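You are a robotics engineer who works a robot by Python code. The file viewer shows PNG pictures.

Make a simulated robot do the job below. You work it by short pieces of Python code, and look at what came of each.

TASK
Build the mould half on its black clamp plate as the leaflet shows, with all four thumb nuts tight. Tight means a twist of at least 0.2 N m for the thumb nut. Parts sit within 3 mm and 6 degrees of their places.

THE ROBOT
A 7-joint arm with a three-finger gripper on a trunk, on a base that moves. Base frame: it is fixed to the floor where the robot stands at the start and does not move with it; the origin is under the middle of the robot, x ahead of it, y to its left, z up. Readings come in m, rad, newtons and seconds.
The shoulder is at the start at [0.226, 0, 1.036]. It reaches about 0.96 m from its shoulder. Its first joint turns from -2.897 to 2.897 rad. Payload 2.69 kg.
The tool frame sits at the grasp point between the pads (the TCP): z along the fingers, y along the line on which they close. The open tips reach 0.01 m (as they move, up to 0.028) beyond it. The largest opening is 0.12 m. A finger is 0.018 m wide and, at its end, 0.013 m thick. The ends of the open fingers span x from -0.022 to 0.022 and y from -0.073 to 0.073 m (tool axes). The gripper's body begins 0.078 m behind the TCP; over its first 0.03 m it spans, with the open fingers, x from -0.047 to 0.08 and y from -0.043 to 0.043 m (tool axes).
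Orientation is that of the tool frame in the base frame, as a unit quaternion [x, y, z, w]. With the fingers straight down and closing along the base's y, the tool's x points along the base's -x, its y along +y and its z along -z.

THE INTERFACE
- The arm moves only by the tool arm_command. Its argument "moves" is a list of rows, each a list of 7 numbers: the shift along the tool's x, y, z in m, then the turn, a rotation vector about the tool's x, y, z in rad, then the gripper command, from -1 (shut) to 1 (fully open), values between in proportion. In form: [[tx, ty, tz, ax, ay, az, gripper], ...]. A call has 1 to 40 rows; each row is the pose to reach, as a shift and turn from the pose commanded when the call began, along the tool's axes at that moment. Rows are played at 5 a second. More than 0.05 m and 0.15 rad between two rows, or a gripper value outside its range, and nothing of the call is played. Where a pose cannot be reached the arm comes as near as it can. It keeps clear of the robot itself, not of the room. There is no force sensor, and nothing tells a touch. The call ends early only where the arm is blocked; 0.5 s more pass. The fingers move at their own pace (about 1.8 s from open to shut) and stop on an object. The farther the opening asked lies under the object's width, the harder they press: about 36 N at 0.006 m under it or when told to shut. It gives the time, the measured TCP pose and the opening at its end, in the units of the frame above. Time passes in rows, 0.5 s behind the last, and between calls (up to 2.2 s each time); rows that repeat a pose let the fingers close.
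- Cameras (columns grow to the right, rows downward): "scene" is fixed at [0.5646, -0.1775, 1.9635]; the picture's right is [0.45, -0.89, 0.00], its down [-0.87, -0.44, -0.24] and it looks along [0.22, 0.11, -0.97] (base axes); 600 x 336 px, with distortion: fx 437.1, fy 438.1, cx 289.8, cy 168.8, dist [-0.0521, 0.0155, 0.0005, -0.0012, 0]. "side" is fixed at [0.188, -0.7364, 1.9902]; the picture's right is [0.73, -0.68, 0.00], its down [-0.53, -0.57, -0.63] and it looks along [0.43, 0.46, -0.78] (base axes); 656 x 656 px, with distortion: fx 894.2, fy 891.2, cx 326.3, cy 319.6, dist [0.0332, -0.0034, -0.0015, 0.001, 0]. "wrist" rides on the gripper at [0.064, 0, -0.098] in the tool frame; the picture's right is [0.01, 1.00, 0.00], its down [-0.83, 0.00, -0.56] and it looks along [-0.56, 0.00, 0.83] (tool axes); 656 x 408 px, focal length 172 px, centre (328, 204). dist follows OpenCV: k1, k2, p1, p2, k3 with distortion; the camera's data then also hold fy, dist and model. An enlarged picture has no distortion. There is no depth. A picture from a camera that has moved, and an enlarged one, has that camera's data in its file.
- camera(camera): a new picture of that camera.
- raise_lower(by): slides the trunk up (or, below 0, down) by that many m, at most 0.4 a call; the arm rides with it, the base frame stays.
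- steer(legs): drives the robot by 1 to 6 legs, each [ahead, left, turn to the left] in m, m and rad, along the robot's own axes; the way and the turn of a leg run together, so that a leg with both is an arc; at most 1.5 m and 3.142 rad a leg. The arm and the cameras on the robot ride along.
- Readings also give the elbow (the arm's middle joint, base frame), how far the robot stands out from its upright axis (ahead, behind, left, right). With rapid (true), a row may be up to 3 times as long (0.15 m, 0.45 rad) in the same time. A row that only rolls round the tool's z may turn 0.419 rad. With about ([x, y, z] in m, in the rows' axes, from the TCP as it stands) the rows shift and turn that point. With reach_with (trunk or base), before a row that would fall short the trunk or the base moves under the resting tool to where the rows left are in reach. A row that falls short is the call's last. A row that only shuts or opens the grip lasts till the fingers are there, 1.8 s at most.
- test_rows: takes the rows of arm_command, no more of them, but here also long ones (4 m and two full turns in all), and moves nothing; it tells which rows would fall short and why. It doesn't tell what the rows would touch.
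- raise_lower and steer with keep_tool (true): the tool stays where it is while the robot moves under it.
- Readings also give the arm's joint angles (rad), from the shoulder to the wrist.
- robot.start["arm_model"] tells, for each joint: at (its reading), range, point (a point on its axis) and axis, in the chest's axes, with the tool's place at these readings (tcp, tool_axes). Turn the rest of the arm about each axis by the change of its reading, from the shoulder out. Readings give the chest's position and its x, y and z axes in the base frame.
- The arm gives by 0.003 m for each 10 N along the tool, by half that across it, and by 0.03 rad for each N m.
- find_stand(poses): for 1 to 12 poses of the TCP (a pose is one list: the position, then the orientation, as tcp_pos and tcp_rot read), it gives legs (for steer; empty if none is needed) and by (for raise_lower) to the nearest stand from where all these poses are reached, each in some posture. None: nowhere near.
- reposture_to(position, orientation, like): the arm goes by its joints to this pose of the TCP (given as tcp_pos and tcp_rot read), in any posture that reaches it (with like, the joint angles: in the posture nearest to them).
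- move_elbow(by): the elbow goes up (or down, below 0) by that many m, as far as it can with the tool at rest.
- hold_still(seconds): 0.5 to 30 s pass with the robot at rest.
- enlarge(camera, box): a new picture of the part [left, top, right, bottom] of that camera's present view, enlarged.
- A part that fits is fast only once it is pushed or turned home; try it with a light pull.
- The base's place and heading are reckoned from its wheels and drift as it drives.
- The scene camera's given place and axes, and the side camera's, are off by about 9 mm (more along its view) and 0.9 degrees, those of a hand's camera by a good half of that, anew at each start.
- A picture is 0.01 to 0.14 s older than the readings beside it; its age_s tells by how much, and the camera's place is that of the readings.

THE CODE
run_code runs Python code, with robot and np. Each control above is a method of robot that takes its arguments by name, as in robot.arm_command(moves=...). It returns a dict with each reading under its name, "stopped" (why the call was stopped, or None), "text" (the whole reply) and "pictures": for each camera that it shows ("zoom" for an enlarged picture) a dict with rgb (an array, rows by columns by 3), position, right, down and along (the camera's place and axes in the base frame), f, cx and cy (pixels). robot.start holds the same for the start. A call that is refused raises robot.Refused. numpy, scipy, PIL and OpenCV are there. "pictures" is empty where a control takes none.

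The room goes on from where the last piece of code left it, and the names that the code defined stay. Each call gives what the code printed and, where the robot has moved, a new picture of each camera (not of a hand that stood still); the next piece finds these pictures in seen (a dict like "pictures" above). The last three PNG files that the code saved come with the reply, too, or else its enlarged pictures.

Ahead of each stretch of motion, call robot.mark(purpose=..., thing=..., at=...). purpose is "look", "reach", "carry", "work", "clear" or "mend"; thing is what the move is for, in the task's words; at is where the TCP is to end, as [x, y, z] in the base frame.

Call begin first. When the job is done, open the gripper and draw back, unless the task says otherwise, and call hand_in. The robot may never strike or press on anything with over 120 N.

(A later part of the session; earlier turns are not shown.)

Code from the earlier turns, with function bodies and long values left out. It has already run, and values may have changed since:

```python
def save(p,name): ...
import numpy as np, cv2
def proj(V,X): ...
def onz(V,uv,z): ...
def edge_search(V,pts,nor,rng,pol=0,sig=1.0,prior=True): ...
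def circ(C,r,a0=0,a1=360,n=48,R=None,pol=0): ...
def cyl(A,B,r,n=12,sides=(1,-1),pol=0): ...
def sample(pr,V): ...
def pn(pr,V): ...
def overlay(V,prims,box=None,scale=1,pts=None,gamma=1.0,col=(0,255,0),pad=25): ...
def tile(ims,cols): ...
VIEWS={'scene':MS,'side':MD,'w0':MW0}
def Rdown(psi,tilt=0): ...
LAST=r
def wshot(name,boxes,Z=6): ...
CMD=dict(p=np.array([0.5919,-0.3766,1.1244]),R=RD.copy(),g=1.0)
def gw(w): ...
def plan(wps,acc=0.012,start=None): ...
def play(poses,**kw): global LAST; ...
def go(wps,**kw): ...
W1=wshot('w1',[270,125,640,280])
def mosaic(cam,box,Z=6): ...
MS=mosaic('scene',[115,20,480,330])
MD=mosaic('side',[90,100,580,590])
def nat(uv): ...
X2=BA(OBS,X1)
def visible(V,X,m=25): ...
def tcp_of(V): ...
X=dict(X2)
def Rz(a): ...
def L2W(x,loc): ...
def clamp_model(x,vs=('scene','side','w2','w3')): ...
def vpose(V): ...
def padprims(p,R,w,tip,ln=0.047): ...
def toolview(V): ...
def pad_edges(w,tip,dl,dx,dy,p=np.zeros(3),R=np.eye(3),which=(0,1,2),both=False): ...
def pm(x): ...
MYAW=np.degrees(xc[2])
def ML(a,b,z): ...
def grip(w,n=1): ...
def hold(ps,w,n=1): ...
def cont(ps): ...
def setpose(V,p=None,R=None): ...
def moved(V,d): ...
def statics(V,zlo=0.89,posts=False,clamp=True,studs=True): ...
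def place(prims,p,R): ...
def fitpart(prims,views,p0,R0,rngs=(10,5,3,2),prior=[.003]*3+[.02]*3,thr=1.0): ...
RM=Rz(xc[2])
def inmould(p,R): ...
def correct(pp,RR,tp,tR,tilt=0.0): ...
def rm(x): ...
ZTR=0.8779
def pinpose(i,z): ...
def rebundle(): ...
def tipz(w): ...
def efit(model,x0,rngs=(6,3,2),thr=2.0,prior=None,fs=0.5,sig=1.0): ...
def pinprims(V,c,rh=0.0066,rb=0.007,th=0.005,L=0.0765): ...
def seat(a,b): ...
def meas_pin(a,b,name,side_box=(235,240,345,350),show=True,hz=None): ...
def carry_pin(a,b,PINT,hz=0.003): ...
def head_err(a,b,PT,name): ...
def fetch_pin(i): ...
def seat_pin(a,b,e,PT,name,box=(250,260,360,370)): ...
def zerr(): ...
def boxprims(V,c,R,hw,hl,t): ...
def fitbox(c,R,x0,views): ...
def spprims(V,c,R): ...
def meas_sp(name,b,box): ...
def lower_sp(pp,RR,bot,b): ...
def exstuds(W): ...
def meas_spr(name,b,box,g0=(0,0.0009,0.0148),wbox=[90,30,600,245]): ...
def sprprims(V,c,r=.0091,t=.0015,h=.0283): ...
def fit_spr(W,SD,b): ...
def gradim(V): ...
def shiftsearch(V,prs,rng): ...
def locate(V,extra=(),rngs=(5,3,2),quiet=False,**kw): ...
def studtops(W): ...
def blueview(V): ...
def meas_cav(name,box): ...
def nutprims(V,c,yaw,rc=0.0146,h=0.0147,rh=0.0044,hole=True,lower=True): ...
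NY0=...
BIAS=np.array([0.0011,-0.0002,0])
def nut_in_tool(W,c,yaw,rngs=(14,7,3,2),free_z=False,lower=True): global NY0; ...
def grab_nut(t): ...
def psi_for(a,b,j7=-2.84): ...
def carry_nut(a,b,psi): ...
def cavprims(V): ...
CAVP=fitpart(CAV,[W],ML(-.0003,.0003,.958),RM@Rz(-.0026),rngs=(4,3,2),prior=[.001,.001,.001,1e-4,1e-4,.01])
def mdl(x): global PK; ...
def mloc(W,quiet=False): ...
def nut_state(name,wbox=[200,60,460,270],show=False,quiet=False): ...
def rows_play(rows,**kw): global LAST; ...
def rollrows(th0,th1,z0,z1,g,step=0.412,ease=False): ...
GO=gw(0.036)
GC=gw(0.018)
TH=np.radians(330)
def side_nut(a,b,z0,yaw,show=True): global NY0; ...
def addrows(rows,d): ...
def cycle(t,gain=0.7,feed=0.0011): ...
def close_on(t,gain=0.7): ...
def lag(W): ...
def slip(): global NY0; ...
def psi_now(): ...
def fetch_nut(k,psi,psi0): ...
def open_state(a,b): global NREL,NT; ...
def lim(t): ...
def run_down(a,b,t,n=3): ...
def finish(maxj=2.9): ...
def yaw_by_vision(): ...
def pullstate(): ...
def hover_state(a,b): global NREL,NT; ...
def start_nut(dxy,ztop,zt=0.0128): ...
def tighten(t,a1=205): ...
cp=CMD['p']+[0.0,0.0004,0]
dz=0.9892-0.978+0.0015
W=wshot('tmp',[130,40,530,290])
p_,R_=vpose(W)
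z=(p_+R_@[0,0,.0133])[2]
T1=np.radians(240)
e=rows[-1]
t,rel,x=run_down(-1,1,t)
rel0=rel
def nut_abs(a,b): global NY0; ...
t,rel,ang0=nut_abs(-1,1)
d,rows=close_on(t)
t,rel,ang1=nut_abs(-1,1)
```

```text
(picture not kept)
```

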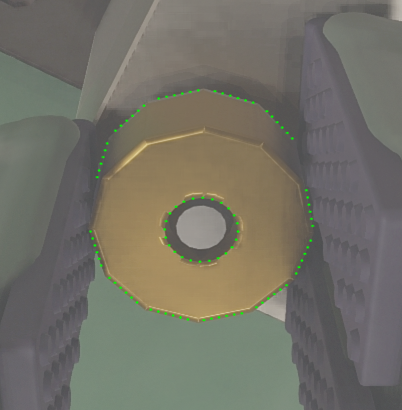

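```python
def az(V,c): return np.degrees(np.arctan2(*(V['p']-c)[1::-1]))
for v in ('w31','w37'):
    if v in VIEWS: setpose(VIEWS[v])
vs=[MS,MD,W1]; ims=[]
c=X2['bush']+[0.0006,-0.0006,0]
mdl=lambda x:[(V,q) for V in vs for q in (cyl([x[0],x[1],.880],[x[0],x[1],.891],x[3],n=14),circ([x[0],x[1],x[2]-.0004],x[3],az(V,c)+100,az(V,c)+260,n=16),circ([x[0],x[1],x[2]],x[4],n=20))]
x,I=efit(mdl,[*c[:2],.894,.006,.003],rngs=(7,4,2,2)); BUSH=x; print('bush',x,I['inl'])
ims+=[overlay(V,[q for U,q in mdl(x) if U is V]+[circ([x[0],x[1],ZTR],.0066,n=12)],scale=s,pad=14,gamma=.7) for V,s in((MS,3.5),(MD,2.3),(W1,3))]
LD={}
for k in ('ld1','ld2'):
    c=X2[k]+[0.0006,-0.0006,0]
    mdl=lambda x:[(V,q) for V in vs for q in (cyl([x[0],x[1],.8825],[x[0],x[1],.888],x[3],n=10),circ([x[0],x[1],x[5]],x[3],az(V,c)-70,az(V,c)+70,n=16),circ([x[0],x[1],x[2]],x[4],n=20))]
    x,I=efit(mdl,[*c[:2],.898,.0083,.005,.880],rngs=(7,4,2,2),thr=0.8); LD[k]=x; print(k,x,I['inl'])
    ims+=[overlay(V,[q for U,q in mdl(x) if U is V],scale=s,pad=14,gamma=.5) for V,s in((MS,3.2),(MD,2),(W1,2.7))]
W=VIEWS['w36']
prs=[circ([*LD['ld2'][:2],z],.0083,n=12) for z in (.881,.889)]
ims+=[overlay(W,prs,scale=4,pad=25,gamma=.5)]
W=VIEWS['w38']; hc=CAVP[0]
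ims+=[overlay(VIEWS['w34'],[circ(X['cav_ctr']-[0,0,d],.0063,n=16) for d in (0,.01)],scale=1.5,pad=14,gamma=.6)]
Wt=VIEWS['tmp']; ims+=[overlay(Wt,[circ(hc+CAVP[1]@[.039,0,-d],.0063,n=16) for d in (0,.01)],scale=1.5,pad=14,gamma=.6)]
save(tile(ims,6)[:, :1800],'a.png'); print(tile(ims,6).shape)
```

```text
bush [ 0.7113 -0.3705  0.8936  0.0062  0.0034] 0.640625
ld1 [ 0.7178 -0.2549  0.8982  0.0083  0.0052  0.8803] 0.7261904761904762
ld2 [ 0.7146 -0.3126  0.8982  0.0083  0.0052  0.8826] 0.7678571428571429
(832, 2544, 3)
at 354 s; pictures: a.png
```

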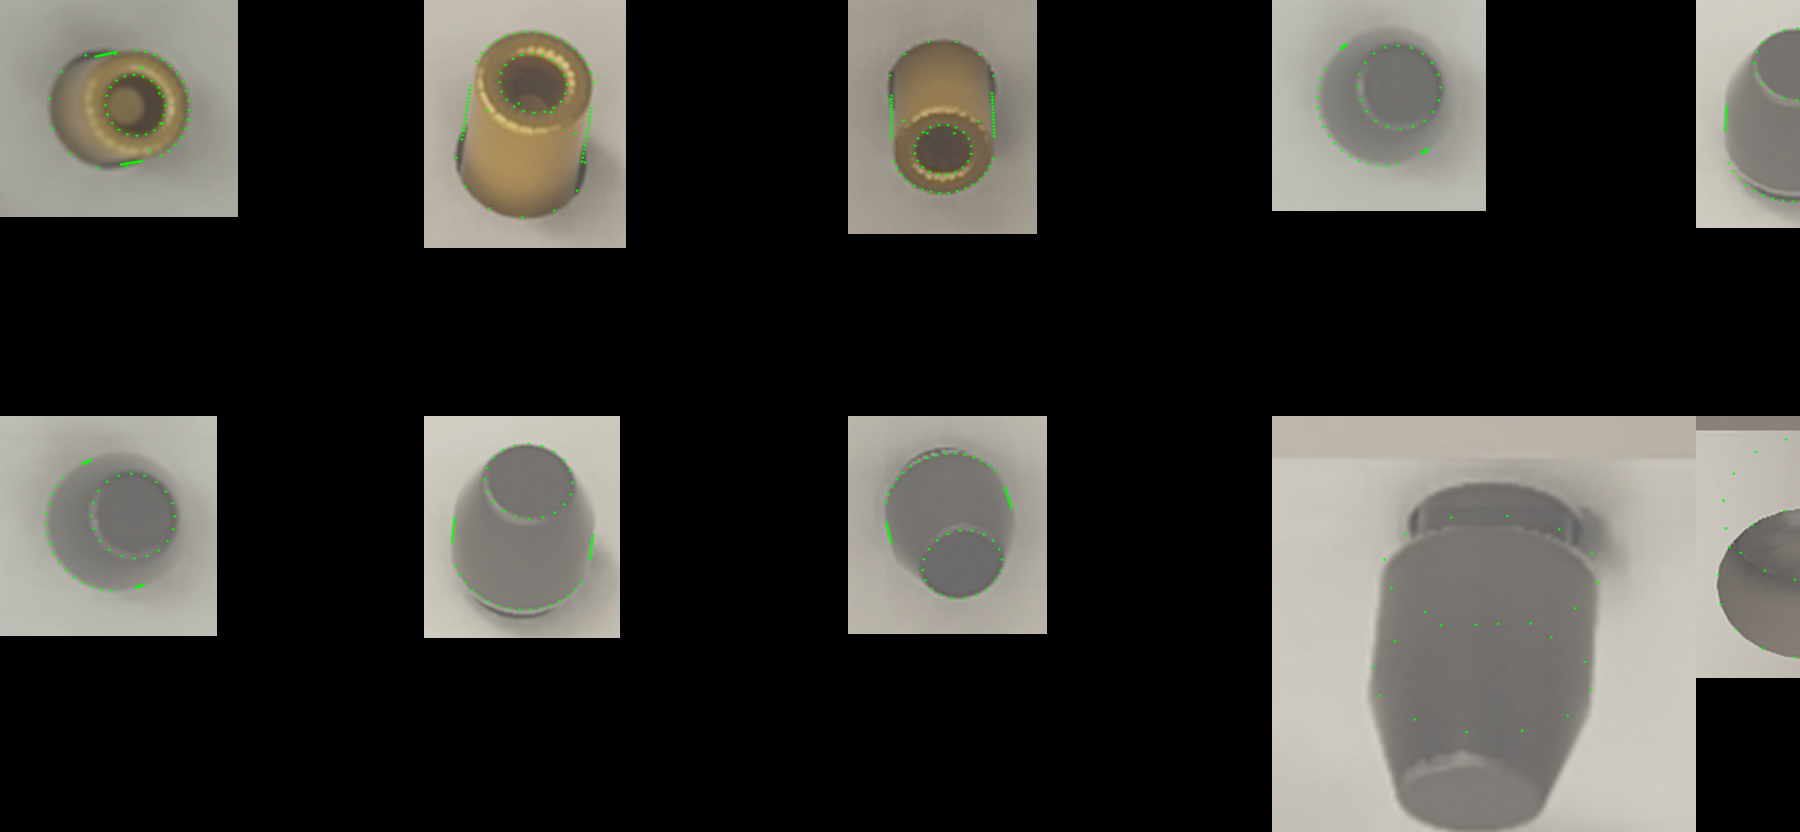

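```python
ims=[]
for W,hc in ((VIEWS['tmp'],CAVP[0]+CAVP[1]@[.039,0,0]),(VIEWS['tmp'],CAVP[0]),(MS,X['cav_ctr']),(VIEWS['w34'],X['cav_ctr'])):
    a=az(W,hc); sc=[]
    for d in np.arange(.004,.02,.0005):
        q=circ(hc-[0,0,d],.0063,a+150,a+210,n=16); p,n,_=pn(q,W); e,s=edge_search(W,p,n,1,0,1.0,False); sc.append(s.mean())
    k=int(np.argmax(sc)); d=.004+k*.0005; print(round(d*1000,1),np.round(sc,1))
    ims.append(overlay(W,[circ(hc,.0063,n=10),circ(hc-[0,0,.012],.0063,a+120,a+240,n=7)],scale=260/np.ptp(pn(circ(hc,.009),W)[0],axis=0).max(),pad=14,gamma=.6))
save(tile(ims,4),'a.png')
```

```text
14.0 [ 0.3  0.4  0.3  0.2  0.2  0.3  0.3  0.7  1.9  1.7  0.6  0.3  3.7  0.3  0.4  0.2  0.5  4.8  6.4  8.7 12.6  0.4  0.3  0.3  0.3  0.4  0.3  0.2  0.3  0.3  0.3
  0.3]
14.0 [ 0.4  0.3  0.2  0.3  0.3  0.6  0.8  1.6  1.1  0.7  0.6  0.3  1.   0.7  0.4  0.4  0.3  7.7 17.1 16.9 26.3  0.6  0.2  0.3  0.2  0.3  0.3  0.2  0.3  0.2  0.3
  0.3]
10.5 [0.2 0.4 0.2 0.2 0.6 0.5 0.4 0.  0.  2.7 5.7 5.8 6.2 6.9 6.5 3.3 1.4 1.1 0.4 0.4 0.  0.8 2.9 3.6 4.3 4.4 5.1 4.2 5.6 4.9 5.6 6.4]
19.5 [0.4 0.3 0.5 0.3 0.6 1.1 0.4 1.7 0.9 2.2 1.  0.6 1.8 0.9 0.4 0.9 1.3 1.4 0.9 0.9 1.4 0.9 0.9 0.9 1.3 1.5 1.2 3.1 2.6 5.3 5.9 6.4]
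at 354 s; pictures: a.png
```

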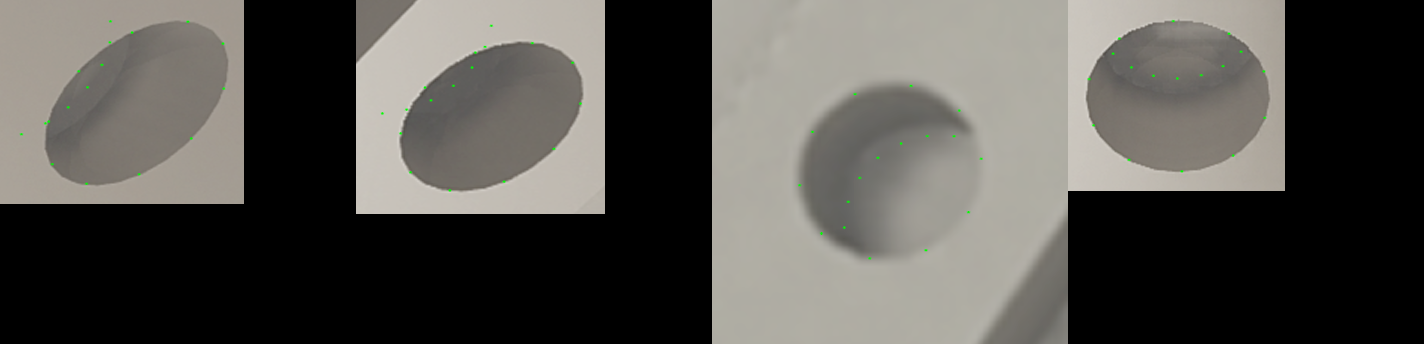

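```python
Rm90=Rdown(MYAW-90)
def fetch_small(c,ztcp,thing,w,yoff,w0=None):
    p=CMD['p'].copy()
    ps=[(p,CMD['R'],gw(w0 or w))]
    g=np.r_[c[:2],ztcp]-Rm90@[0,yoff,0]+BIAS
    ps+=plan([dict(p=[p[0],p[1],1.035],v=0.025,blend=0.02),dict(p=[g[0],g[1],1.015],R=Rm90,w=w,blend=0.05),dict(p=g+[0,0,0.03],v=0.03,blend=0.0),dict(p=g+[0,0,0.002],v=0.012)],start=cont(ps))
    robot.mark(purpose='reach',thing=thing,at=[*g])
    play(ps)
def small_in_tool(prims,c):
    W=wshot('tmp',[273,135,383,215]); setpose(W); p_,R_=vpose(W)
    s=shiftsearch(W,place(prims(W,c),c,np.eye(3)),22); c1=onz(W,proj(W,c)+s[0],c[2])
    x,I=efit(lambda x:[(W,q) for q in place(prims(W,c),np.r_[x,c[2]],np.eye(3))],c1[:2],rngs=(5,3,2),thr=0.8)
    t=R_.T@(np.r_[x,c[2]]-p_); print('in tool',(t*1000).round(2),round(I['inl'],2)); save(overlay(W,place(prims(W,c),np.r_[x,c[2]],np.eye(3)),pad=70,gamma=.6),'a.png'); return t
def bushprims(V,c,L=0.0155):
    a=az(V,c); return [cyl([0,0,-L],[0,0,-.002],.006,n=14),circ([0,0,-.0007],.006,a+100,a+260,n=16),circ([0,0,0],.0034,n=20)]
robot.mark(purpose='clear',thing='thumb nut',at=[*CMD['p'][:2],1.02])
cb=np.r_[BUSH[:2],0.8939]
fetch_small(cb,0.9075,'brass bush',0.028,0.0011,w0=0.038)
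t=small_in_tool(bushprims,cb)
```

```text
t=358.0 cmd=[ 0.7113 -0.3706  0.9095] err_mm=[ 0.6 -0.4 -1.7] rot_mrad=[ 3. -3.  4.] w=0.0281 q=[-0.07  1.84  1.51  1.79 -1.84 -1.57 -0.1 ] chestz=1.0372 stop=None
in tool [-0.47  0.25 14.17] 0.7
at 358 s; pictures: scene, wrist, side, blank.png, a.png
```

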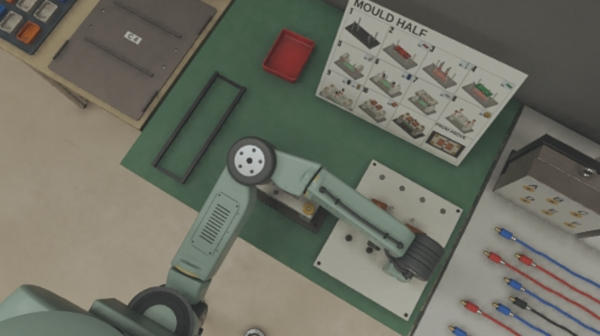

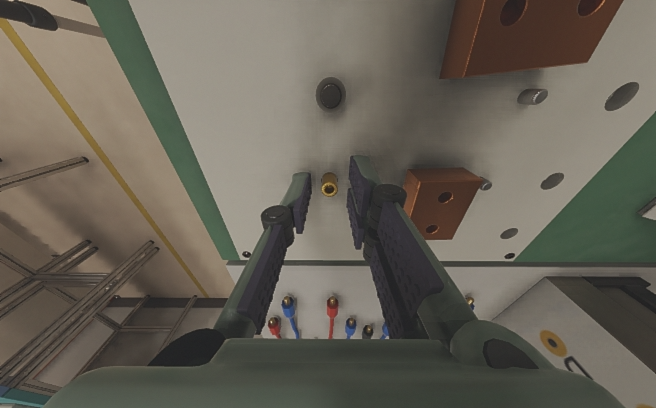

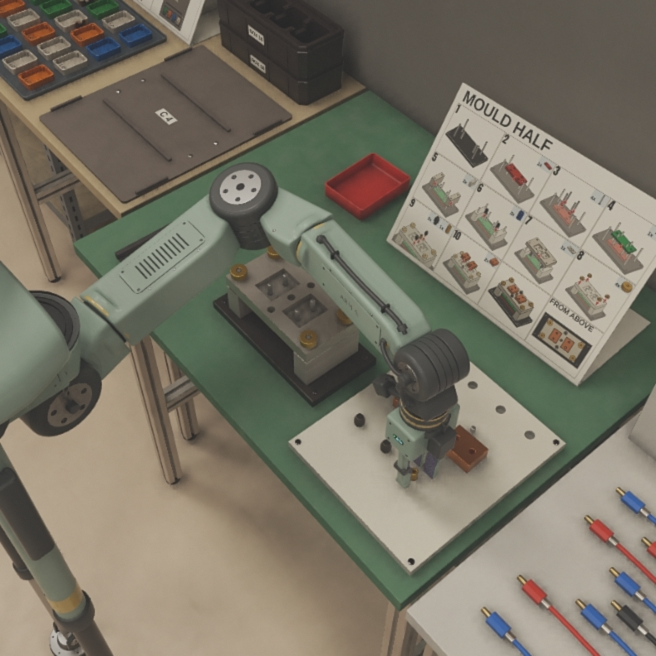

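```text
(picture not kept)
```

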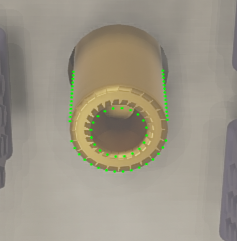

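```python
def grab_small(t,want,wopen,wshut):
    p=CMD['p']+CMD['R']@(t-np.array(want)); ps=plan([dict(p=p,w=wopen,v=0.003)]); play(hold(ps,wshut,2))
def carry_small(tgt,thing,zend):
    p=CMD['p'].copy(); robot.mark(purpose='carry',thing=thing,at=[tgt[0],tgt[1],zend])
    go([dict(p=p+[0,0,0.012],v=0.006,blend=0),dict(p=[p[0],p[1],1.04],v=0.035,blend=0.035),dict(p=[tgt[0],tgt[1],1.04],R=Rm90,blend=0.015),dict(p=tgt,v=0.01)])
def hole(a): return CAVP[0]+CAVP[1]@[a*.039,0,0]
grab_small(t,[0,0.0011,0.0135],0.02,0.002)
assert 0.008<LAST['width']<0.0125
carry_small(np.r_[hole(0)[:2],1.0]-Rm90@[0,.0011,0]+[0.0014,0,0],'brass bush',0.983)
W=wshot('w42',[130,40,530,290]); pr=mloc(W); p_,R_=vpose(W); SD=mosaic('side',[237,235,347,345])
c=p_+R_@[0,.0011,.0135]
save(tile([overlay(W,pr+place(bushprims(W,c),c,np.eye(3)),box=[900,620,1500,1100],gamma=.7),overlay(SD,place(bushprims(SD,c),c,np.eye(3))+[circ(c-[0,0,d],.006,az(SD,c)-80,az(SD,c)+80,n=7) for d in (.022,)],box=[200,200,460,440],scale=2,gamma=.7)],2),'a.png')
```

```text
t=359.3 cmd=[ 0.7104 -0.371   0.9088] err_mm=[-0.4  0.  -1.1] rot_mrad=[ 3. -3.  4.] w=0.0102 q=[-0.07  1.84  1.51  1.79 -1.84 -1.57 -0.1 ] chestz=1.0372 stop=None
t=363.5 cmd=[ 0.7637 -0.0541  1.    ] err_mm=[-2.8  0.4  0. ] rot_mrad=[ 3. -3.  1.] w=0.0102 q=[-0.96  1.85  1.17  2.06 -2.01 -1.77  0.42] chestz=1.0369 stop=None
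locate: holes 2/2 vs reading [-0.2 -0.1  0.9  1.5 -0.5  3.1] vs cmd [-2.5 -0.3  1.1] [ 3.  -2.4  5.5] rms 0.36 n 189 inl 0.34
at 363 s; pictures: scene, wrist, side, blank.png, a.png
```

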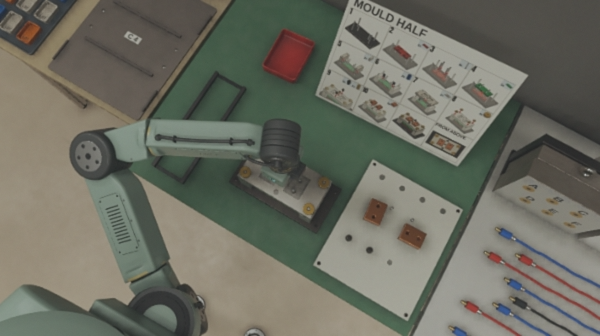

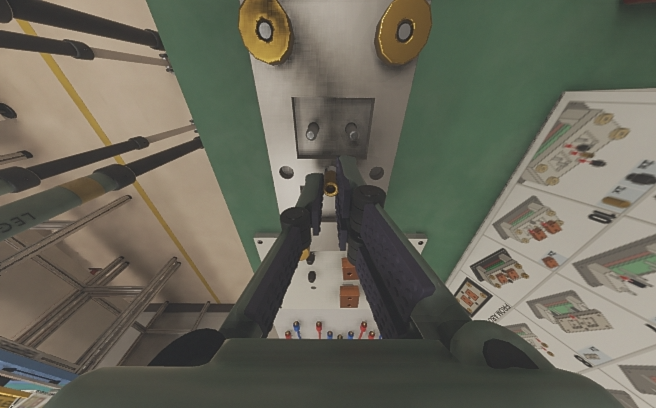

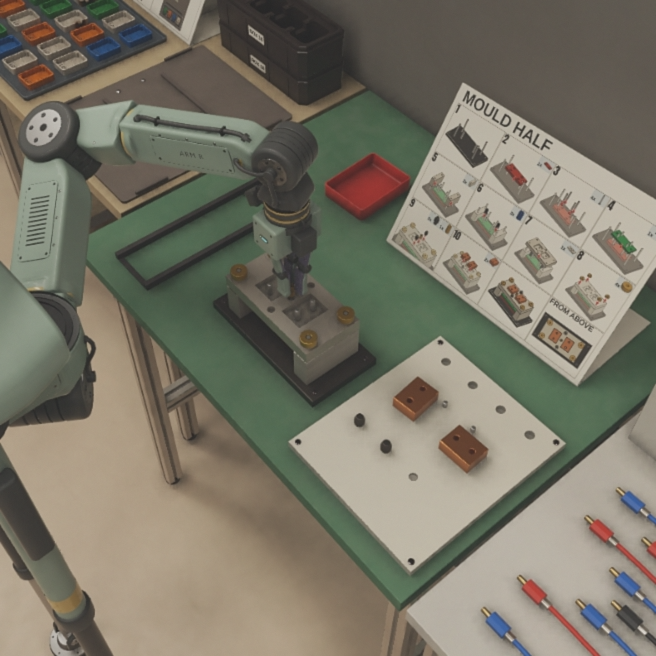

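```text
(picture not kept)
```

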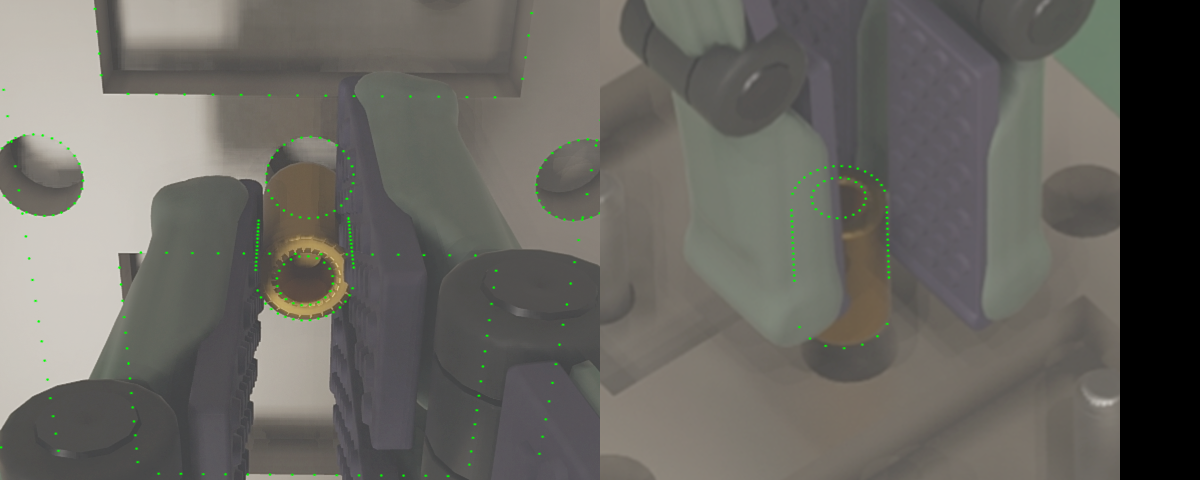

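```python
def bush2(V,c):
    a=az(V,c); return [cyl([0,0,-.021],[0,0,-.011],.006,n=14),circ([0,0,-.0007],.006,a+110,a+250,n=16),circ([0,0,0],.0034,n=20),circ([0,0,-.0213],.006,a-70,a+70,n=20)]
def meas_small(W,SD,prims,off,L,a):
    p_,R_=vpose(W); c=p_+R_@np.array(off)
    pp,RR=fitpart(lambda V:prims(V,c),[W,SD],c,np.eye(3),rngs=(7,4,2,2),prior=[.001,.001,.0007,.008,.008,1e-5],thr=0.8)
    e=pp-RR@[0,0,L]-hole(a); pt=R_.T@(pp-RR@[0,0,L]-p_); print('end - hole',(e*1000).round(2),'top in tool',(R_.T@(pp-p_)*1000).round(2))
    save(tile([overlay(V,place(prims(V,c),pp,RR)+[circ(hole(a),.0063,n=20)],scale=s,pad=20,gamma=.6) for V,s in((W,1.7),(SD,2.8))],2),'a.png')
    return e,pt
e,PT=meas_small(W,SD,bush2,[0,.0011,.0138],0.022,0)
```

```text
part: d [  0.15   0.01  -0.08   1.68 -11.36  -0.  ] rms 0.43 n 85 inl 0.51 sd [0.03 0.03 0.04 2.01 2.01 0.  ]
end - hole [-0.66 -0.19  7.03] top in tool [ 0.02  1.25 13.88]
at 363 s; pictures: a.png
```

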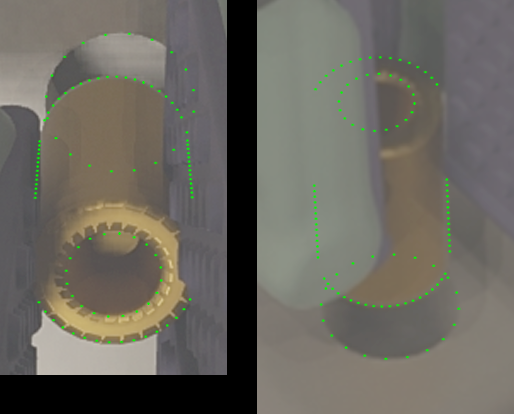

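```python
def end_err(PT,a):
    W=wshot('tmp',[200,70,460,250]); mloc(W); p_,R_=vpose(W); e=p_+R_@PT-hole(a); print('end - hole',(e*1000).round(2)); return e,W
def insert_small(e,PT,a,depth,press=0.004,gain=0.8):
    go([dict(p=CMD['p']-e*[gain,gain,1]+[0,0,0.0015],v=0.003)])
    e,W=end_err(PT,a); assert np.hypot(*e[:2])<0.0011
    p=CMD['p']-e*[0.7,0.7,0]
    robot.mark(purpose='work',thing=THING,at=[p[0],p[1],p[2]-e[2]-depth])
    go([dict(p=p+[0,0,-0.0005],v=0.001,blend=0),dict(p=p+[0,0,-e[2]-0.004],v=0.002,blend=0),dict(p=p+[0,0,-e[2]-depth-press],v=0.003)])
    return end_err(PT,a)
THING='brass bush'
e,W=insert_small(e,PT,0,0.010)
SD=mosaic('side',[237,235,347,345]); e,PT2=meas_small(W,SD,lambda V,c:bush2(V,c)[1:3],[0,.0012,.0138],0.022,0)
```

```text
t=364.2 cmd=[ 0.7643 -0.054   0.9945] err_mm=[-3.8  0.2 -1.7] rot_mrad=[ 3. -3.  4.] w=0.0102 q=[-0.96  1.84  1.18  2.07 -2.   -1.76  0.42] chestz=1.0369 stop=None
locate: holes 2/2 vs reading [ 0.8  0.1  0.9  0.1 -1.3  1.8] vs cmd [-2.5 -0.2  0.3] [ 1.8 -4.4  6.5] rms 0.38 n 166 inl 0.36
end - hole [-0.05  0.04  0.69]
t=365.9 cmd=[ 0.7643 -0.054   0.9798] err_mm=[-1.9  0.5  4.9] rot_mrad=[-2. -4.  4.] w=0.0102 q=[-0.96  1.83  1.2   2.09 -1.98 -1.75  0.41] chestz=1.0371 stop=None
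locate: holes 0/1 vs reading [-0.1 -0.4  0.   0.8 -0.2  1.2] vs cmd [-2.1 -0.6  4.6] [ 0.6 -4.7  5.3] rms 0.37 n 142 inl 0.31
end - hole [ 0.4  -0.51 -9.64]
part: d [-0.07 -0.35 -0.48 -1.04 -1.51 -0.  ] rms 0.52 n 35 inl 0.49 sd [0.03 0.04 0.06 3.76 3.91 0.  ]
end - hole [  0.02  -0.88 -10.04] top in tool [-0.36  1.15 14.28]
at 366 s; pictures: scene, wrist, side, blank.png, a.png
```

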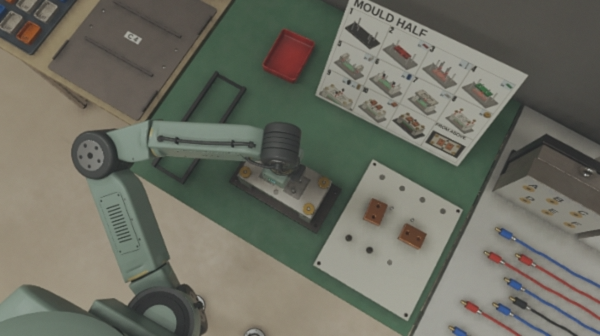

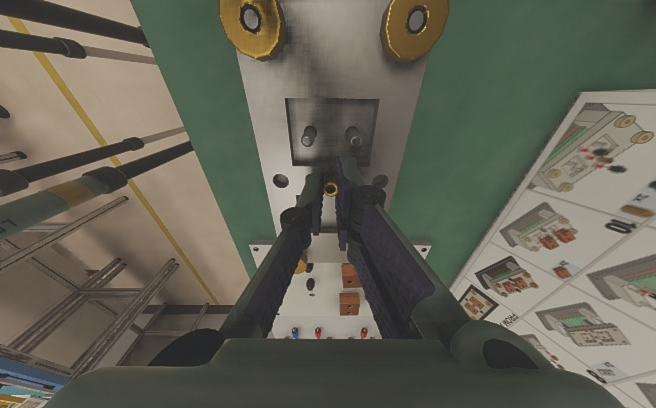

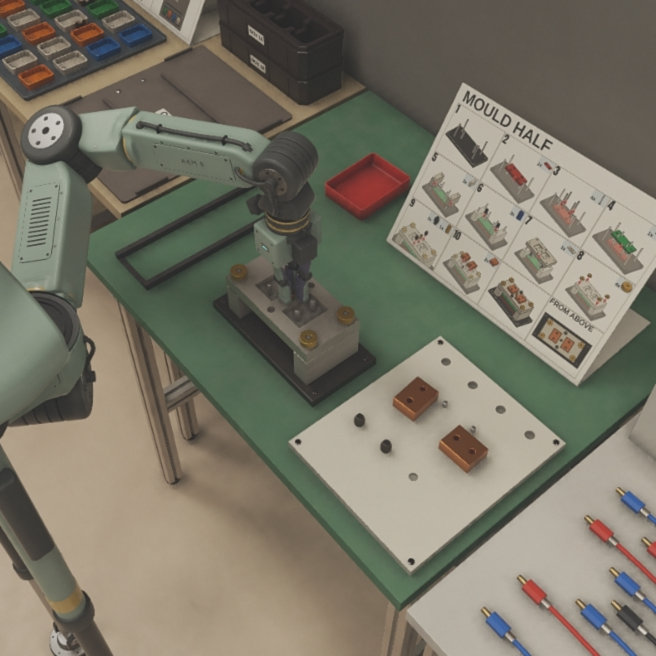

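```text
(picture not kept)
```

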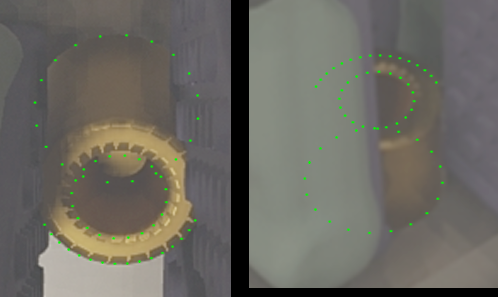

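```python
go([dict(p=CMD['p']+[0,0,0.0062],v=0.003)])
e,W=end_err(PT,0)
```

```text
t=366.9 cmd=[ 0.7643 -0.054   0.986 ] err_mm=[-2.  -0.1 -0.1] rot_mrad=[-0. -3.  4.] w=0.0102 q=[-0.96  1.84  1.2   2.08 -1.99 -1.74  0.41] chestz=1.0349 stop=None
locate: holes 2/2 vs reading [-0.6 -0.1  0.5  1.8  0.   1. ] vs cmd [-2.8 -0.7  0.4] [ 2.9 -2.7  5.4] rms 0.36 n 171 inl 0.37
end - hole [-0.37 -0.47 -7.62]
at 367 s; pictures: scene, wrist, side, blank.png
```

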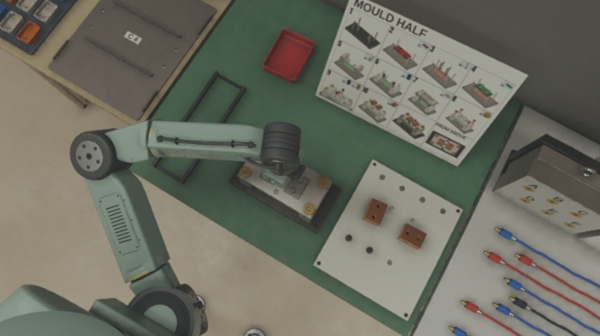

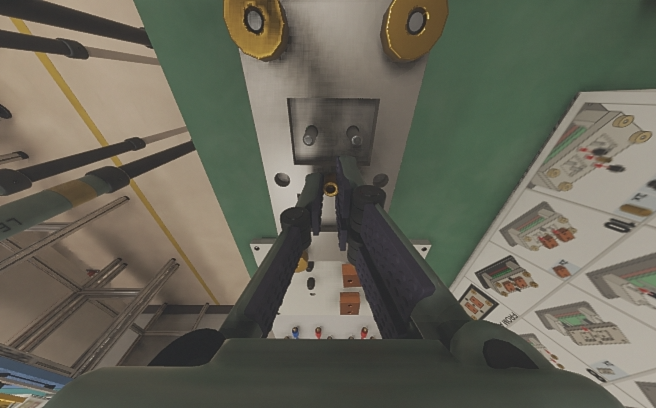

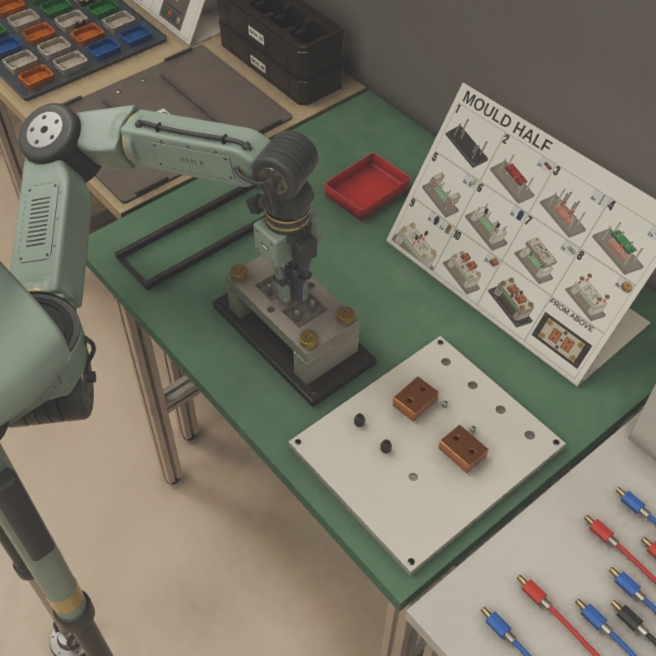

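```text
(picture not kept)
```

```python
p=CMD['p'].copy()
go([dict(p=p+[0,0,-0.0102],v=0.003)])
e,W=end_err(PT,0)
go([dict(p=p+[0,0,-0.0004],v=0.004)])
e,W=end_err(PT,0)
```

```text
t=367.9 cmd=[ 0.7643 -0.054   0.9758] err_mm=[-1.   0.1  7.5] rot_mrad=[-4. -7.  3.] w=0.0102 q=[-0.96  1.84  1.2   2.09 -1.98 -1.74  0.42] chestz=1.0365 stop=None
locate: holes 0/1 vs reading [-1.3 -0.2  1.   1.   0.1  1.3] vs cmd [-2.8 -0.5  8.5] [-1.7 -6.2  4.2] rms 0.39 n 150 inl 0.33
end - hole [-0.27 -0.4  -9.72]
t=368.9 cmd=[ 0.7643 -0.054   0.9856] err_mm=[-2.3 -0.5  0.6] rot_mrad=[-1. -1.  4.] w=0.0102 q=[-0.96  1.84  1.2   2.08 -1.99 -1.75  0.42] chestz=1.0357 stop=None
locate: holes 2/2 vs reading [0.4 0.8 0.6 2.5 0.4 1.9] vs cmd [-2.  -0.2  0.9] [ 1.3 -1.5  5.7] rms 0.37 n 157 inl 0.34
end - hole [ 0.35 -0.06 -7.58]
at 369 s; pictures: scene, wrist, side, blank.png
```

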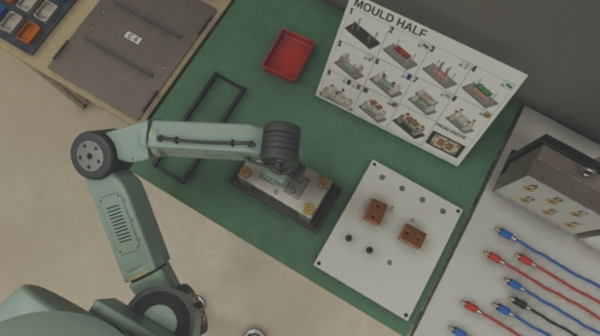

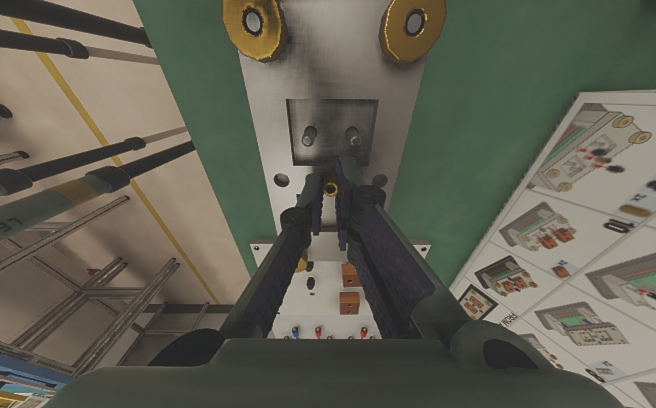

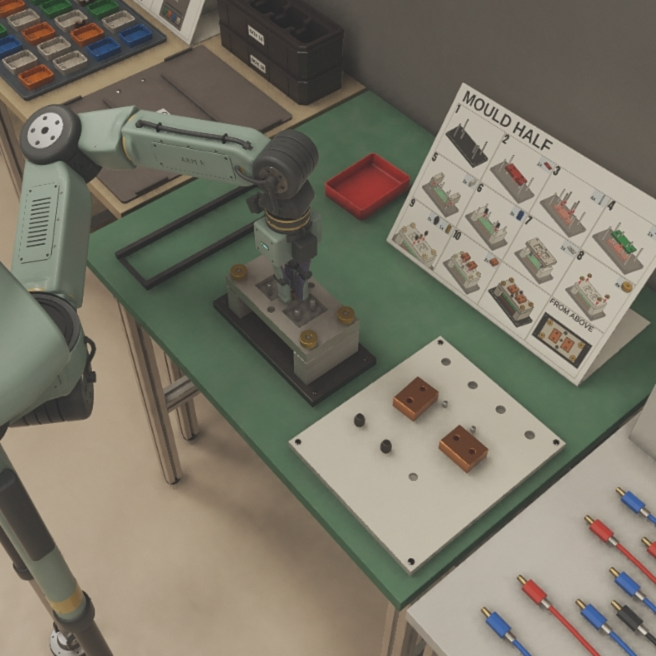

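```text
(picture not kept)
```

```python
go([dict(p=CMD['p']+[0,0,-0.003],v=0.002)])
def ldprims(V,c):
    a=az(V,c); return [cyl([0,0,-.0155],[0,0,-.0085],.0083,n=10),circ([0,0,-.0158],.0083,a-70,a+70,n=18),circ([0,0,0],.0051,n=24)]
robot.mark(purpose='clear',thing='brass bush',at=[*CMD['p'][:2],1.02])
cl=np.r_[LD['ld2'][:2],0.8982]
fetch_small(cl,0.9071,'black pin',0.032,0.001,w0=0.022)
t=small_in_tool(ldprims,cl)
assert np.abs(t[:2]).max()<0.003
grab_small(t,[0,0.001,0.0089],0.024,0.007)
assert 0.013<LAST['width']<0.0175
carry_small(np.r_[hole(1)[:2],0.999]-Rm90@[0,.001,0]+[0.002,0.0003,0],'black pin',0.9835)
def ld2(V,c):
    a=az(V,c); return ldprims(V,c)+[circ([0,0,-.0255],.006,a-60,a+60,n=16)]
W=wshot('w43',[130,40,530,290]); pr=mloc(W); SD=mosaic('side',[250,228,360,338])
e,PT=meas_small(W,SD,ld2,[0,.001,.0091],0.0263,1)
```

```text
t=369.5 cmd=[ 0.7643 -0.054   0.9826] err_mm=[-1.8 -0.6  1.2] rot_mrad=[-1. -1.  4.] w=0.0102 q=[-0.96  1.83  1.2   2.08 -1.99 -1.75  0.41] chestz=1.0359 stop=None
t=373.5 cmd=[ 0.7147 -0.3128  0.9091] err_mm=[-1.1  0.6 -0.3] rot_mrad=[ 3. -0.  4.] w=0.0321 q=[-0.24  1.82  1.46  1.93 -1.84 -1.58 -0.09] chestz=1.0374 stop=None
in tool [-0.77  0.88 10.96] 0.76
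t=374.6 cmd=[ 0.7145 -0.3135  0.907 ] err_mm=[-1.4 -0.2 -0. ] rot_mrad=[ 3. -3.  4.] w=0.0158 q=[-0.23  1.82  1.46  1.93 -1.84 -1.58 -0.09] chestz=1.0374 stop=None
t=378.7 cmd=[ 0.8034 -0.0561  0.999 ] err_mm=[-3.1  0.1 -1.1] rot_mrad=[ 3. -3.  4.] w=0.0158 q=[-0.9   1.86  1.23  1.94 -1.97 -1.77  0.49] chestz=1.0352 stop=None
locate: holes 2/2 vs reading [ 0.2 -0.2  1.4  2.9 -2.1  3.3] vs cmd [-3.2 -0.2  0.7] [ 6.5 -3.4  7.2] rms 0.36 n 237 inl 0.43
part: d [-0.14  0.04  0.03  5.07 -4.12  0.  ] rms 0.48 n 77 inl 0.49 sd [0.03 0.03 0.04 1.64 2.1  0.  ]
end - hole [-1.16  0.38  6.12] top in tool [0.03 0.86 9.07]
at 379 s; pictures: scene, wrist, side, blank.png, a.png
```

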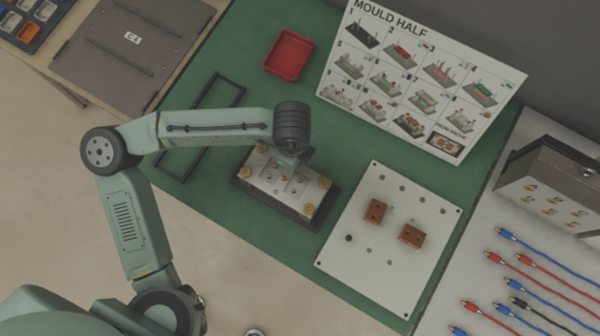

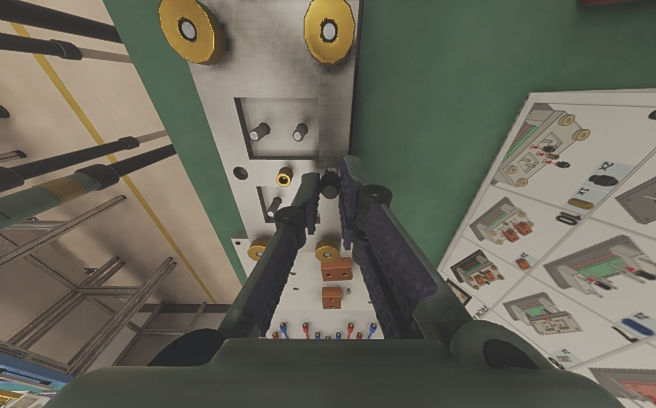

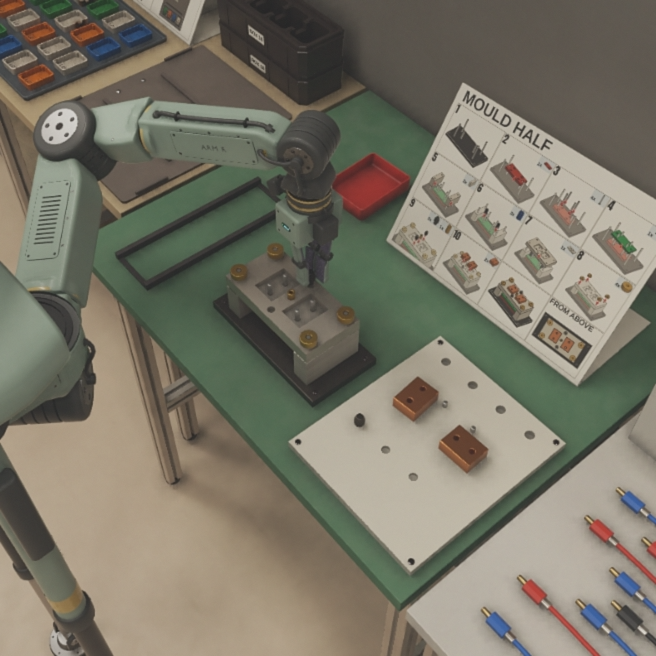

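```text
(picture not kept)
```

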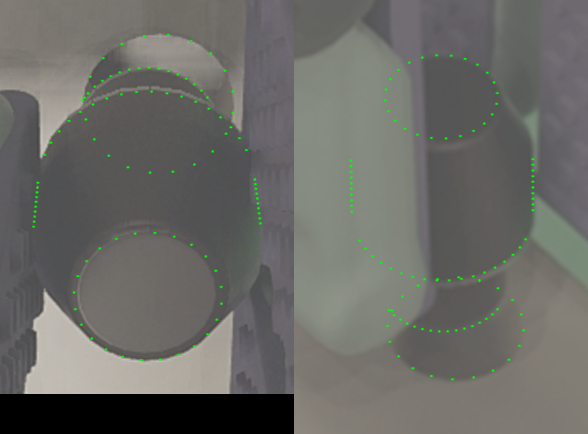

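```python
THING='black pin'
e,W=insert_small(e,PT,1,0.010,press=0.005)
zhome=LAST['tcp_pos'][2]
go([dict(p=CMD['p']+[0,0,0.0068],v=0.003)])
e2,W=end_err(PT,1)
```

```text
t=379.4 cmd=[ 0.8043 -0.0564  0.9944] err_mm=[-3.8 -0.5 -0.1] rot_mrad=[ 4. -2.  4.] w=0.0158 q=[-0.9   1.86  1.24  1.94 -1.96 -1.76  0.49] chestz=1.0352 stop=None
locate: holes 0/0 vs reading [ 1.   0.   1.1 -0.5 -1.4  2.8] vs cmd [-2.9 -0.6  0.4] [ 3.2 -2.3  7. ] rms 0.30 n 191 inl 0.42
end - hole [ 0.03 -0.53  1.21]
t=381.1 cmd=[ 0.8043 -0.056   0.9782] err_mm=[-2.7 -0.5  4.8] rot_mrad=[ 1. -4.  4.] w=0.0158 q=[-0.9   1.84  1.25  1.96 -1.94 -1.75  0.48] chestz=1.0354 stop=None
locate: holes 0/1 vs reading [0.8 0.9 0.8 0.9 1.  1.3] vs cmd [-2.7 -0.2  5.3] [ 1.7 -1.6  6.2] rms 0.36 n 167 inl 0.36
end - hole [  0.19   0.25 -10.1 ]
t=381.8 cmd=[ 0.8043 -0.056   0.985 ] err_mm=[-2.7 -0.6 -1.8] rot_mrad=[ 3. -0.  4.] w=0.0158 q=[-0.9   1.84  1.25  1.96 -1.94 -1.75  0.48] chestz=1.0355 stop=None
locate: holes 0/0 vs reading [-0.1  0.2  0.6  0.9 -1.1  0.7] vs cmd [-2.6 -0.2 -1.2] [ 3.3 -1.7  6.8] rms 0.32 n 173 inl 0.38
end - hole [ 0.23  0.31 -9.81]
at 382 s; pictures: scene, wrist, side, blank.png
```

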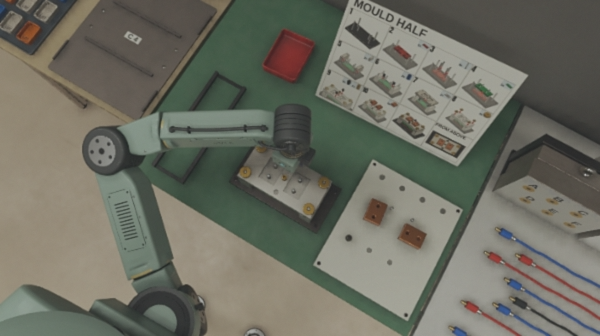

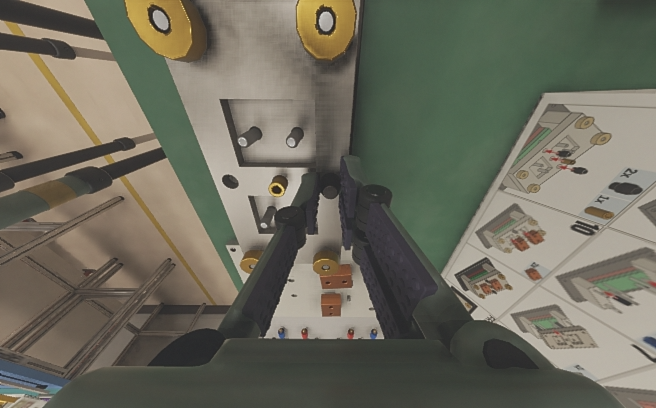

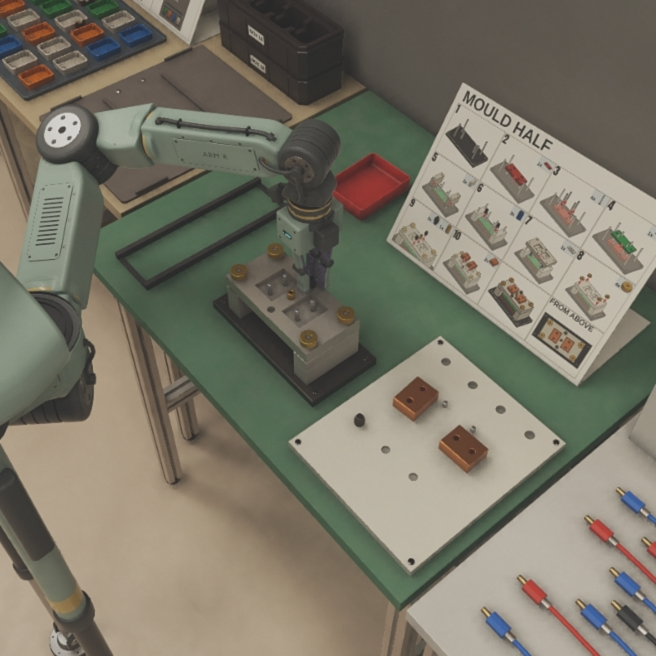

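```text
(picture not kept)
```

```python
p=CMD['p']+[0,0,-0.0016]
robot.mark(purpose='clear',thing='black pin',at=[*p[:2],1.005])
ps=[(p,CMD['R'],CMD['g']),(p,CMD['R'],gw(0.024))]
g=np.r_[hole(0)[:2],0.9832]-Rm90@[0,.0012,0]+[0.0024,0.0004,0]
ps+=plan([dict(p=[p[0],p[1],1.008],v=0.012,blend=0.005),dict(p=[g[0],g[1],1.008],w=0.021,v=0.02,blend=0.005),dict(p=g+[0,0,0.001],v=0.008)],start=cont(ps))
robot.mark(purpose='mend',thing='brass bush',at=[*g])
play(ps)
W=wshot('tmp',[200,70,460,250]); mloc(W); p_,R_=vpose(W); t=R_.T@(hole(0)+[0,0,0.012]-p_); print(t*1000)
t=small_in_tool(lambda V,c:bushprims(V,c,0.011),hole(0)+[0,0,0.012])
```

```text
t=384.4 cmd=[ 0.7646 -0.0537  0.9842] err_mm=[-2.3 -0.3 -0.7] rot_mrad=[ 3. -3.  4.] w=0.0213 q=[-0.96  1.84  1.21  2.08 -1.99 -1.74  0.42] chestz=1.0343 stop=None
locate: holes 0/0 vs reading [-0.2  0.   0.3  9.8  2.2  1.5] vs cmd [-2.4 -0.1 -0. ] [12.5  0.1  5.1] rms 0.40 n 143 inl 0.31
[-0.5129  1.2207 13.9815]
in tool [-0.95  1.4  13.66] 0.83
at 384 s; pictures: scene, wrist, side, blank.png, a.png
```

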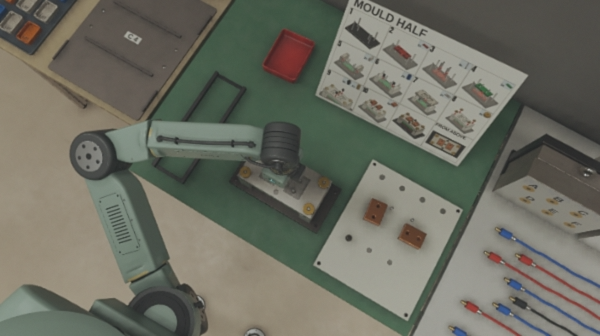

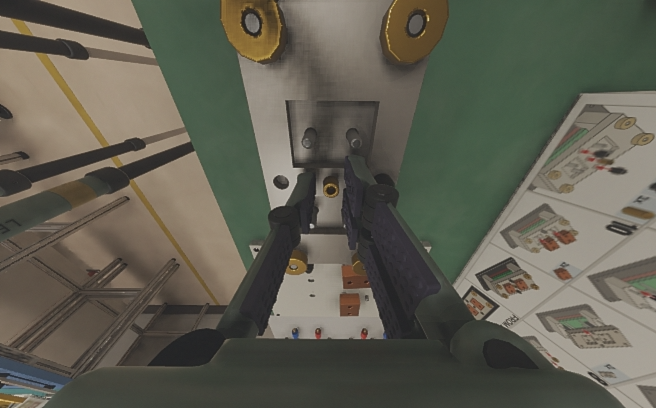

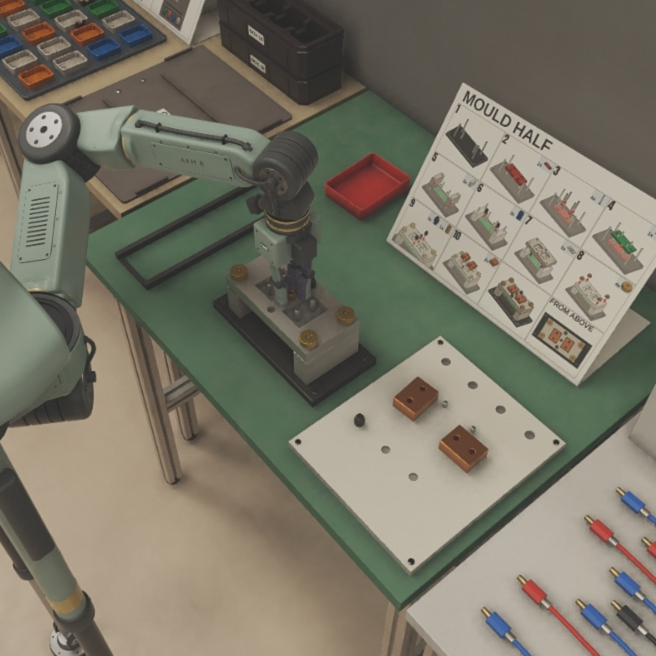

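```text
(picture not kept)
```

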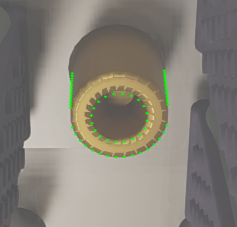

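```python
FILLED={0,1}
_cav=cavprims
def cavprims(V):
    out=_cav(V); return [q for i,q in enumerate(out) if not (i<3 and (1,0,-1)[i] in FILLED)]
def mloc(W,quiet=False):
    setpose(W); ex=[q for q in place(cavprims(W),*CAVP) if ((sample(q,W)[0]-W['p'])@W['R'][:,2]).min()>0.02]
    ex+=[q for q in [circ(ML(a*.0359-.0003,b*.0859-.0001,.9714),.003,n=30) for a in(1,-1) for b in(1,-1)] if visible(W,q[1],40)]
    return locate(W,extra=ex,studs=False,clamp=False,quiet=quiet)
def end_err(PT,a):
    W=wshot('tmp',[215,0,445,200]); mloc(W); p_,R_=vpose(W); e=p_+R_@PT-hole(a); print('end - hole',(e*1000).round(2),' z lag %.2f'%((p_[2]-CMD['p'][2])*1000)); return e,W
grab_small(t,[0,0.0012,t[2]],0.016,0.002)
assert 0.008<LAST['width']<0.0125
PT=np.array([0,0.0012,0.035]); e,W=end_err(PT,0); PT[2]+=e[2]+0.010; print(PT)
go([dict(p=CMD['p']+[0,0,0.016],v=0.004)])
W=wshot('w44',[215,0,445,240]); mloc(W); SD=mosaic('side',[237,235,347,345]); FILLED={1}
e,PT2=meas_small(W,SD,bush2,[0,.0012,PT[2]-0.022],0.022,0); print(PT2)
```

```text
t=385.4 cmd=[ 0.7648 -0.0547  0.9842] err_mm=[-2.2 -0.2  0.1] rot_mrad=[ 3. -3.  4.] w=0.0098 q=[-0.96  1.84  1.21  2.08 -1.99 -1.74  0.41] chestz=1.0343 stop=None
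locate: holes 2/3 vs reading [-0.4  0.2  0.1 -4.1  0.2  1.9] vs cmd [-3.2 -0.   0. ] [-1.5 -1.7  6.3] rms 0.37 n 106 inl 0.36
end - hole [-0.59 -0.62 -8.96]  z lag 0.01
[0.     0.0012 0.036 ]
t=386.7 cmd=[ 0.7648 -0.0547  1.0002] err_mm=[-2.3  0.1 -1.7] rot_mrad=[ 3. -3.  4.] w=0.0098 q=[-0.96  1.86  1.18  2.06 -2.02 -1.76  0.42] chestz=1.0343 stop=None
locate: holes 2/3 vs reading [-0.1 -0.   1.  -3.   0.   2.3] vs cmd [-2.5 -0.  -0.3] [-1.  -2.1  6.4] rms 0.40 n 133 inl 0.45
part: d [ 0.12 -0.21  0.09  5.34 -2.1   0.  ] rms 0.38 n 75 inl 0.45 sd [0.03 0.04 0.04 2.06 2.   0.  ]
end - hole [ 0.29 -0.71  5.74] top in tool [-0.21  1.33 13.95]
[-0.0001  0.0013  0.0359]
at 387 s; pictures: scene, wrist, side, blank.png, a.png
```

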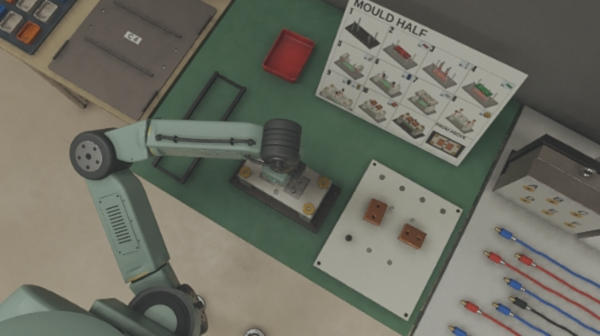

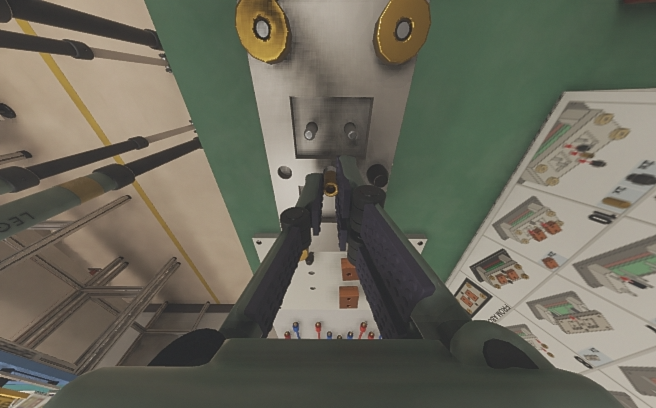

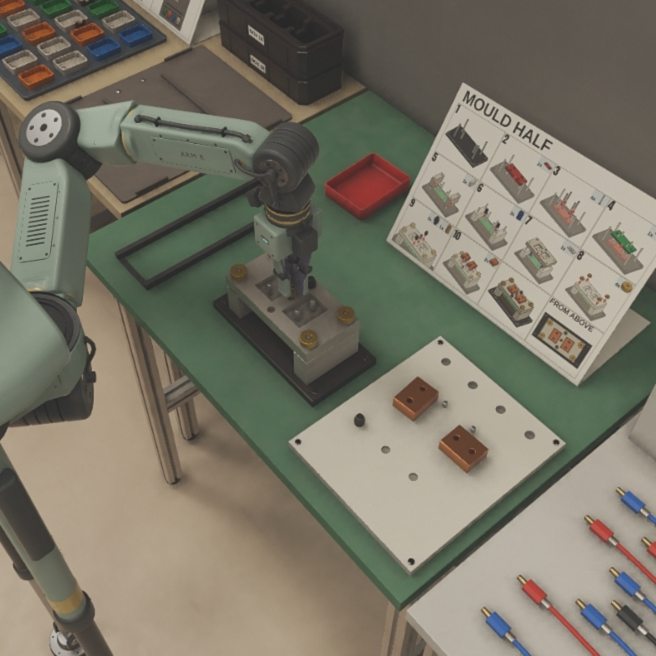

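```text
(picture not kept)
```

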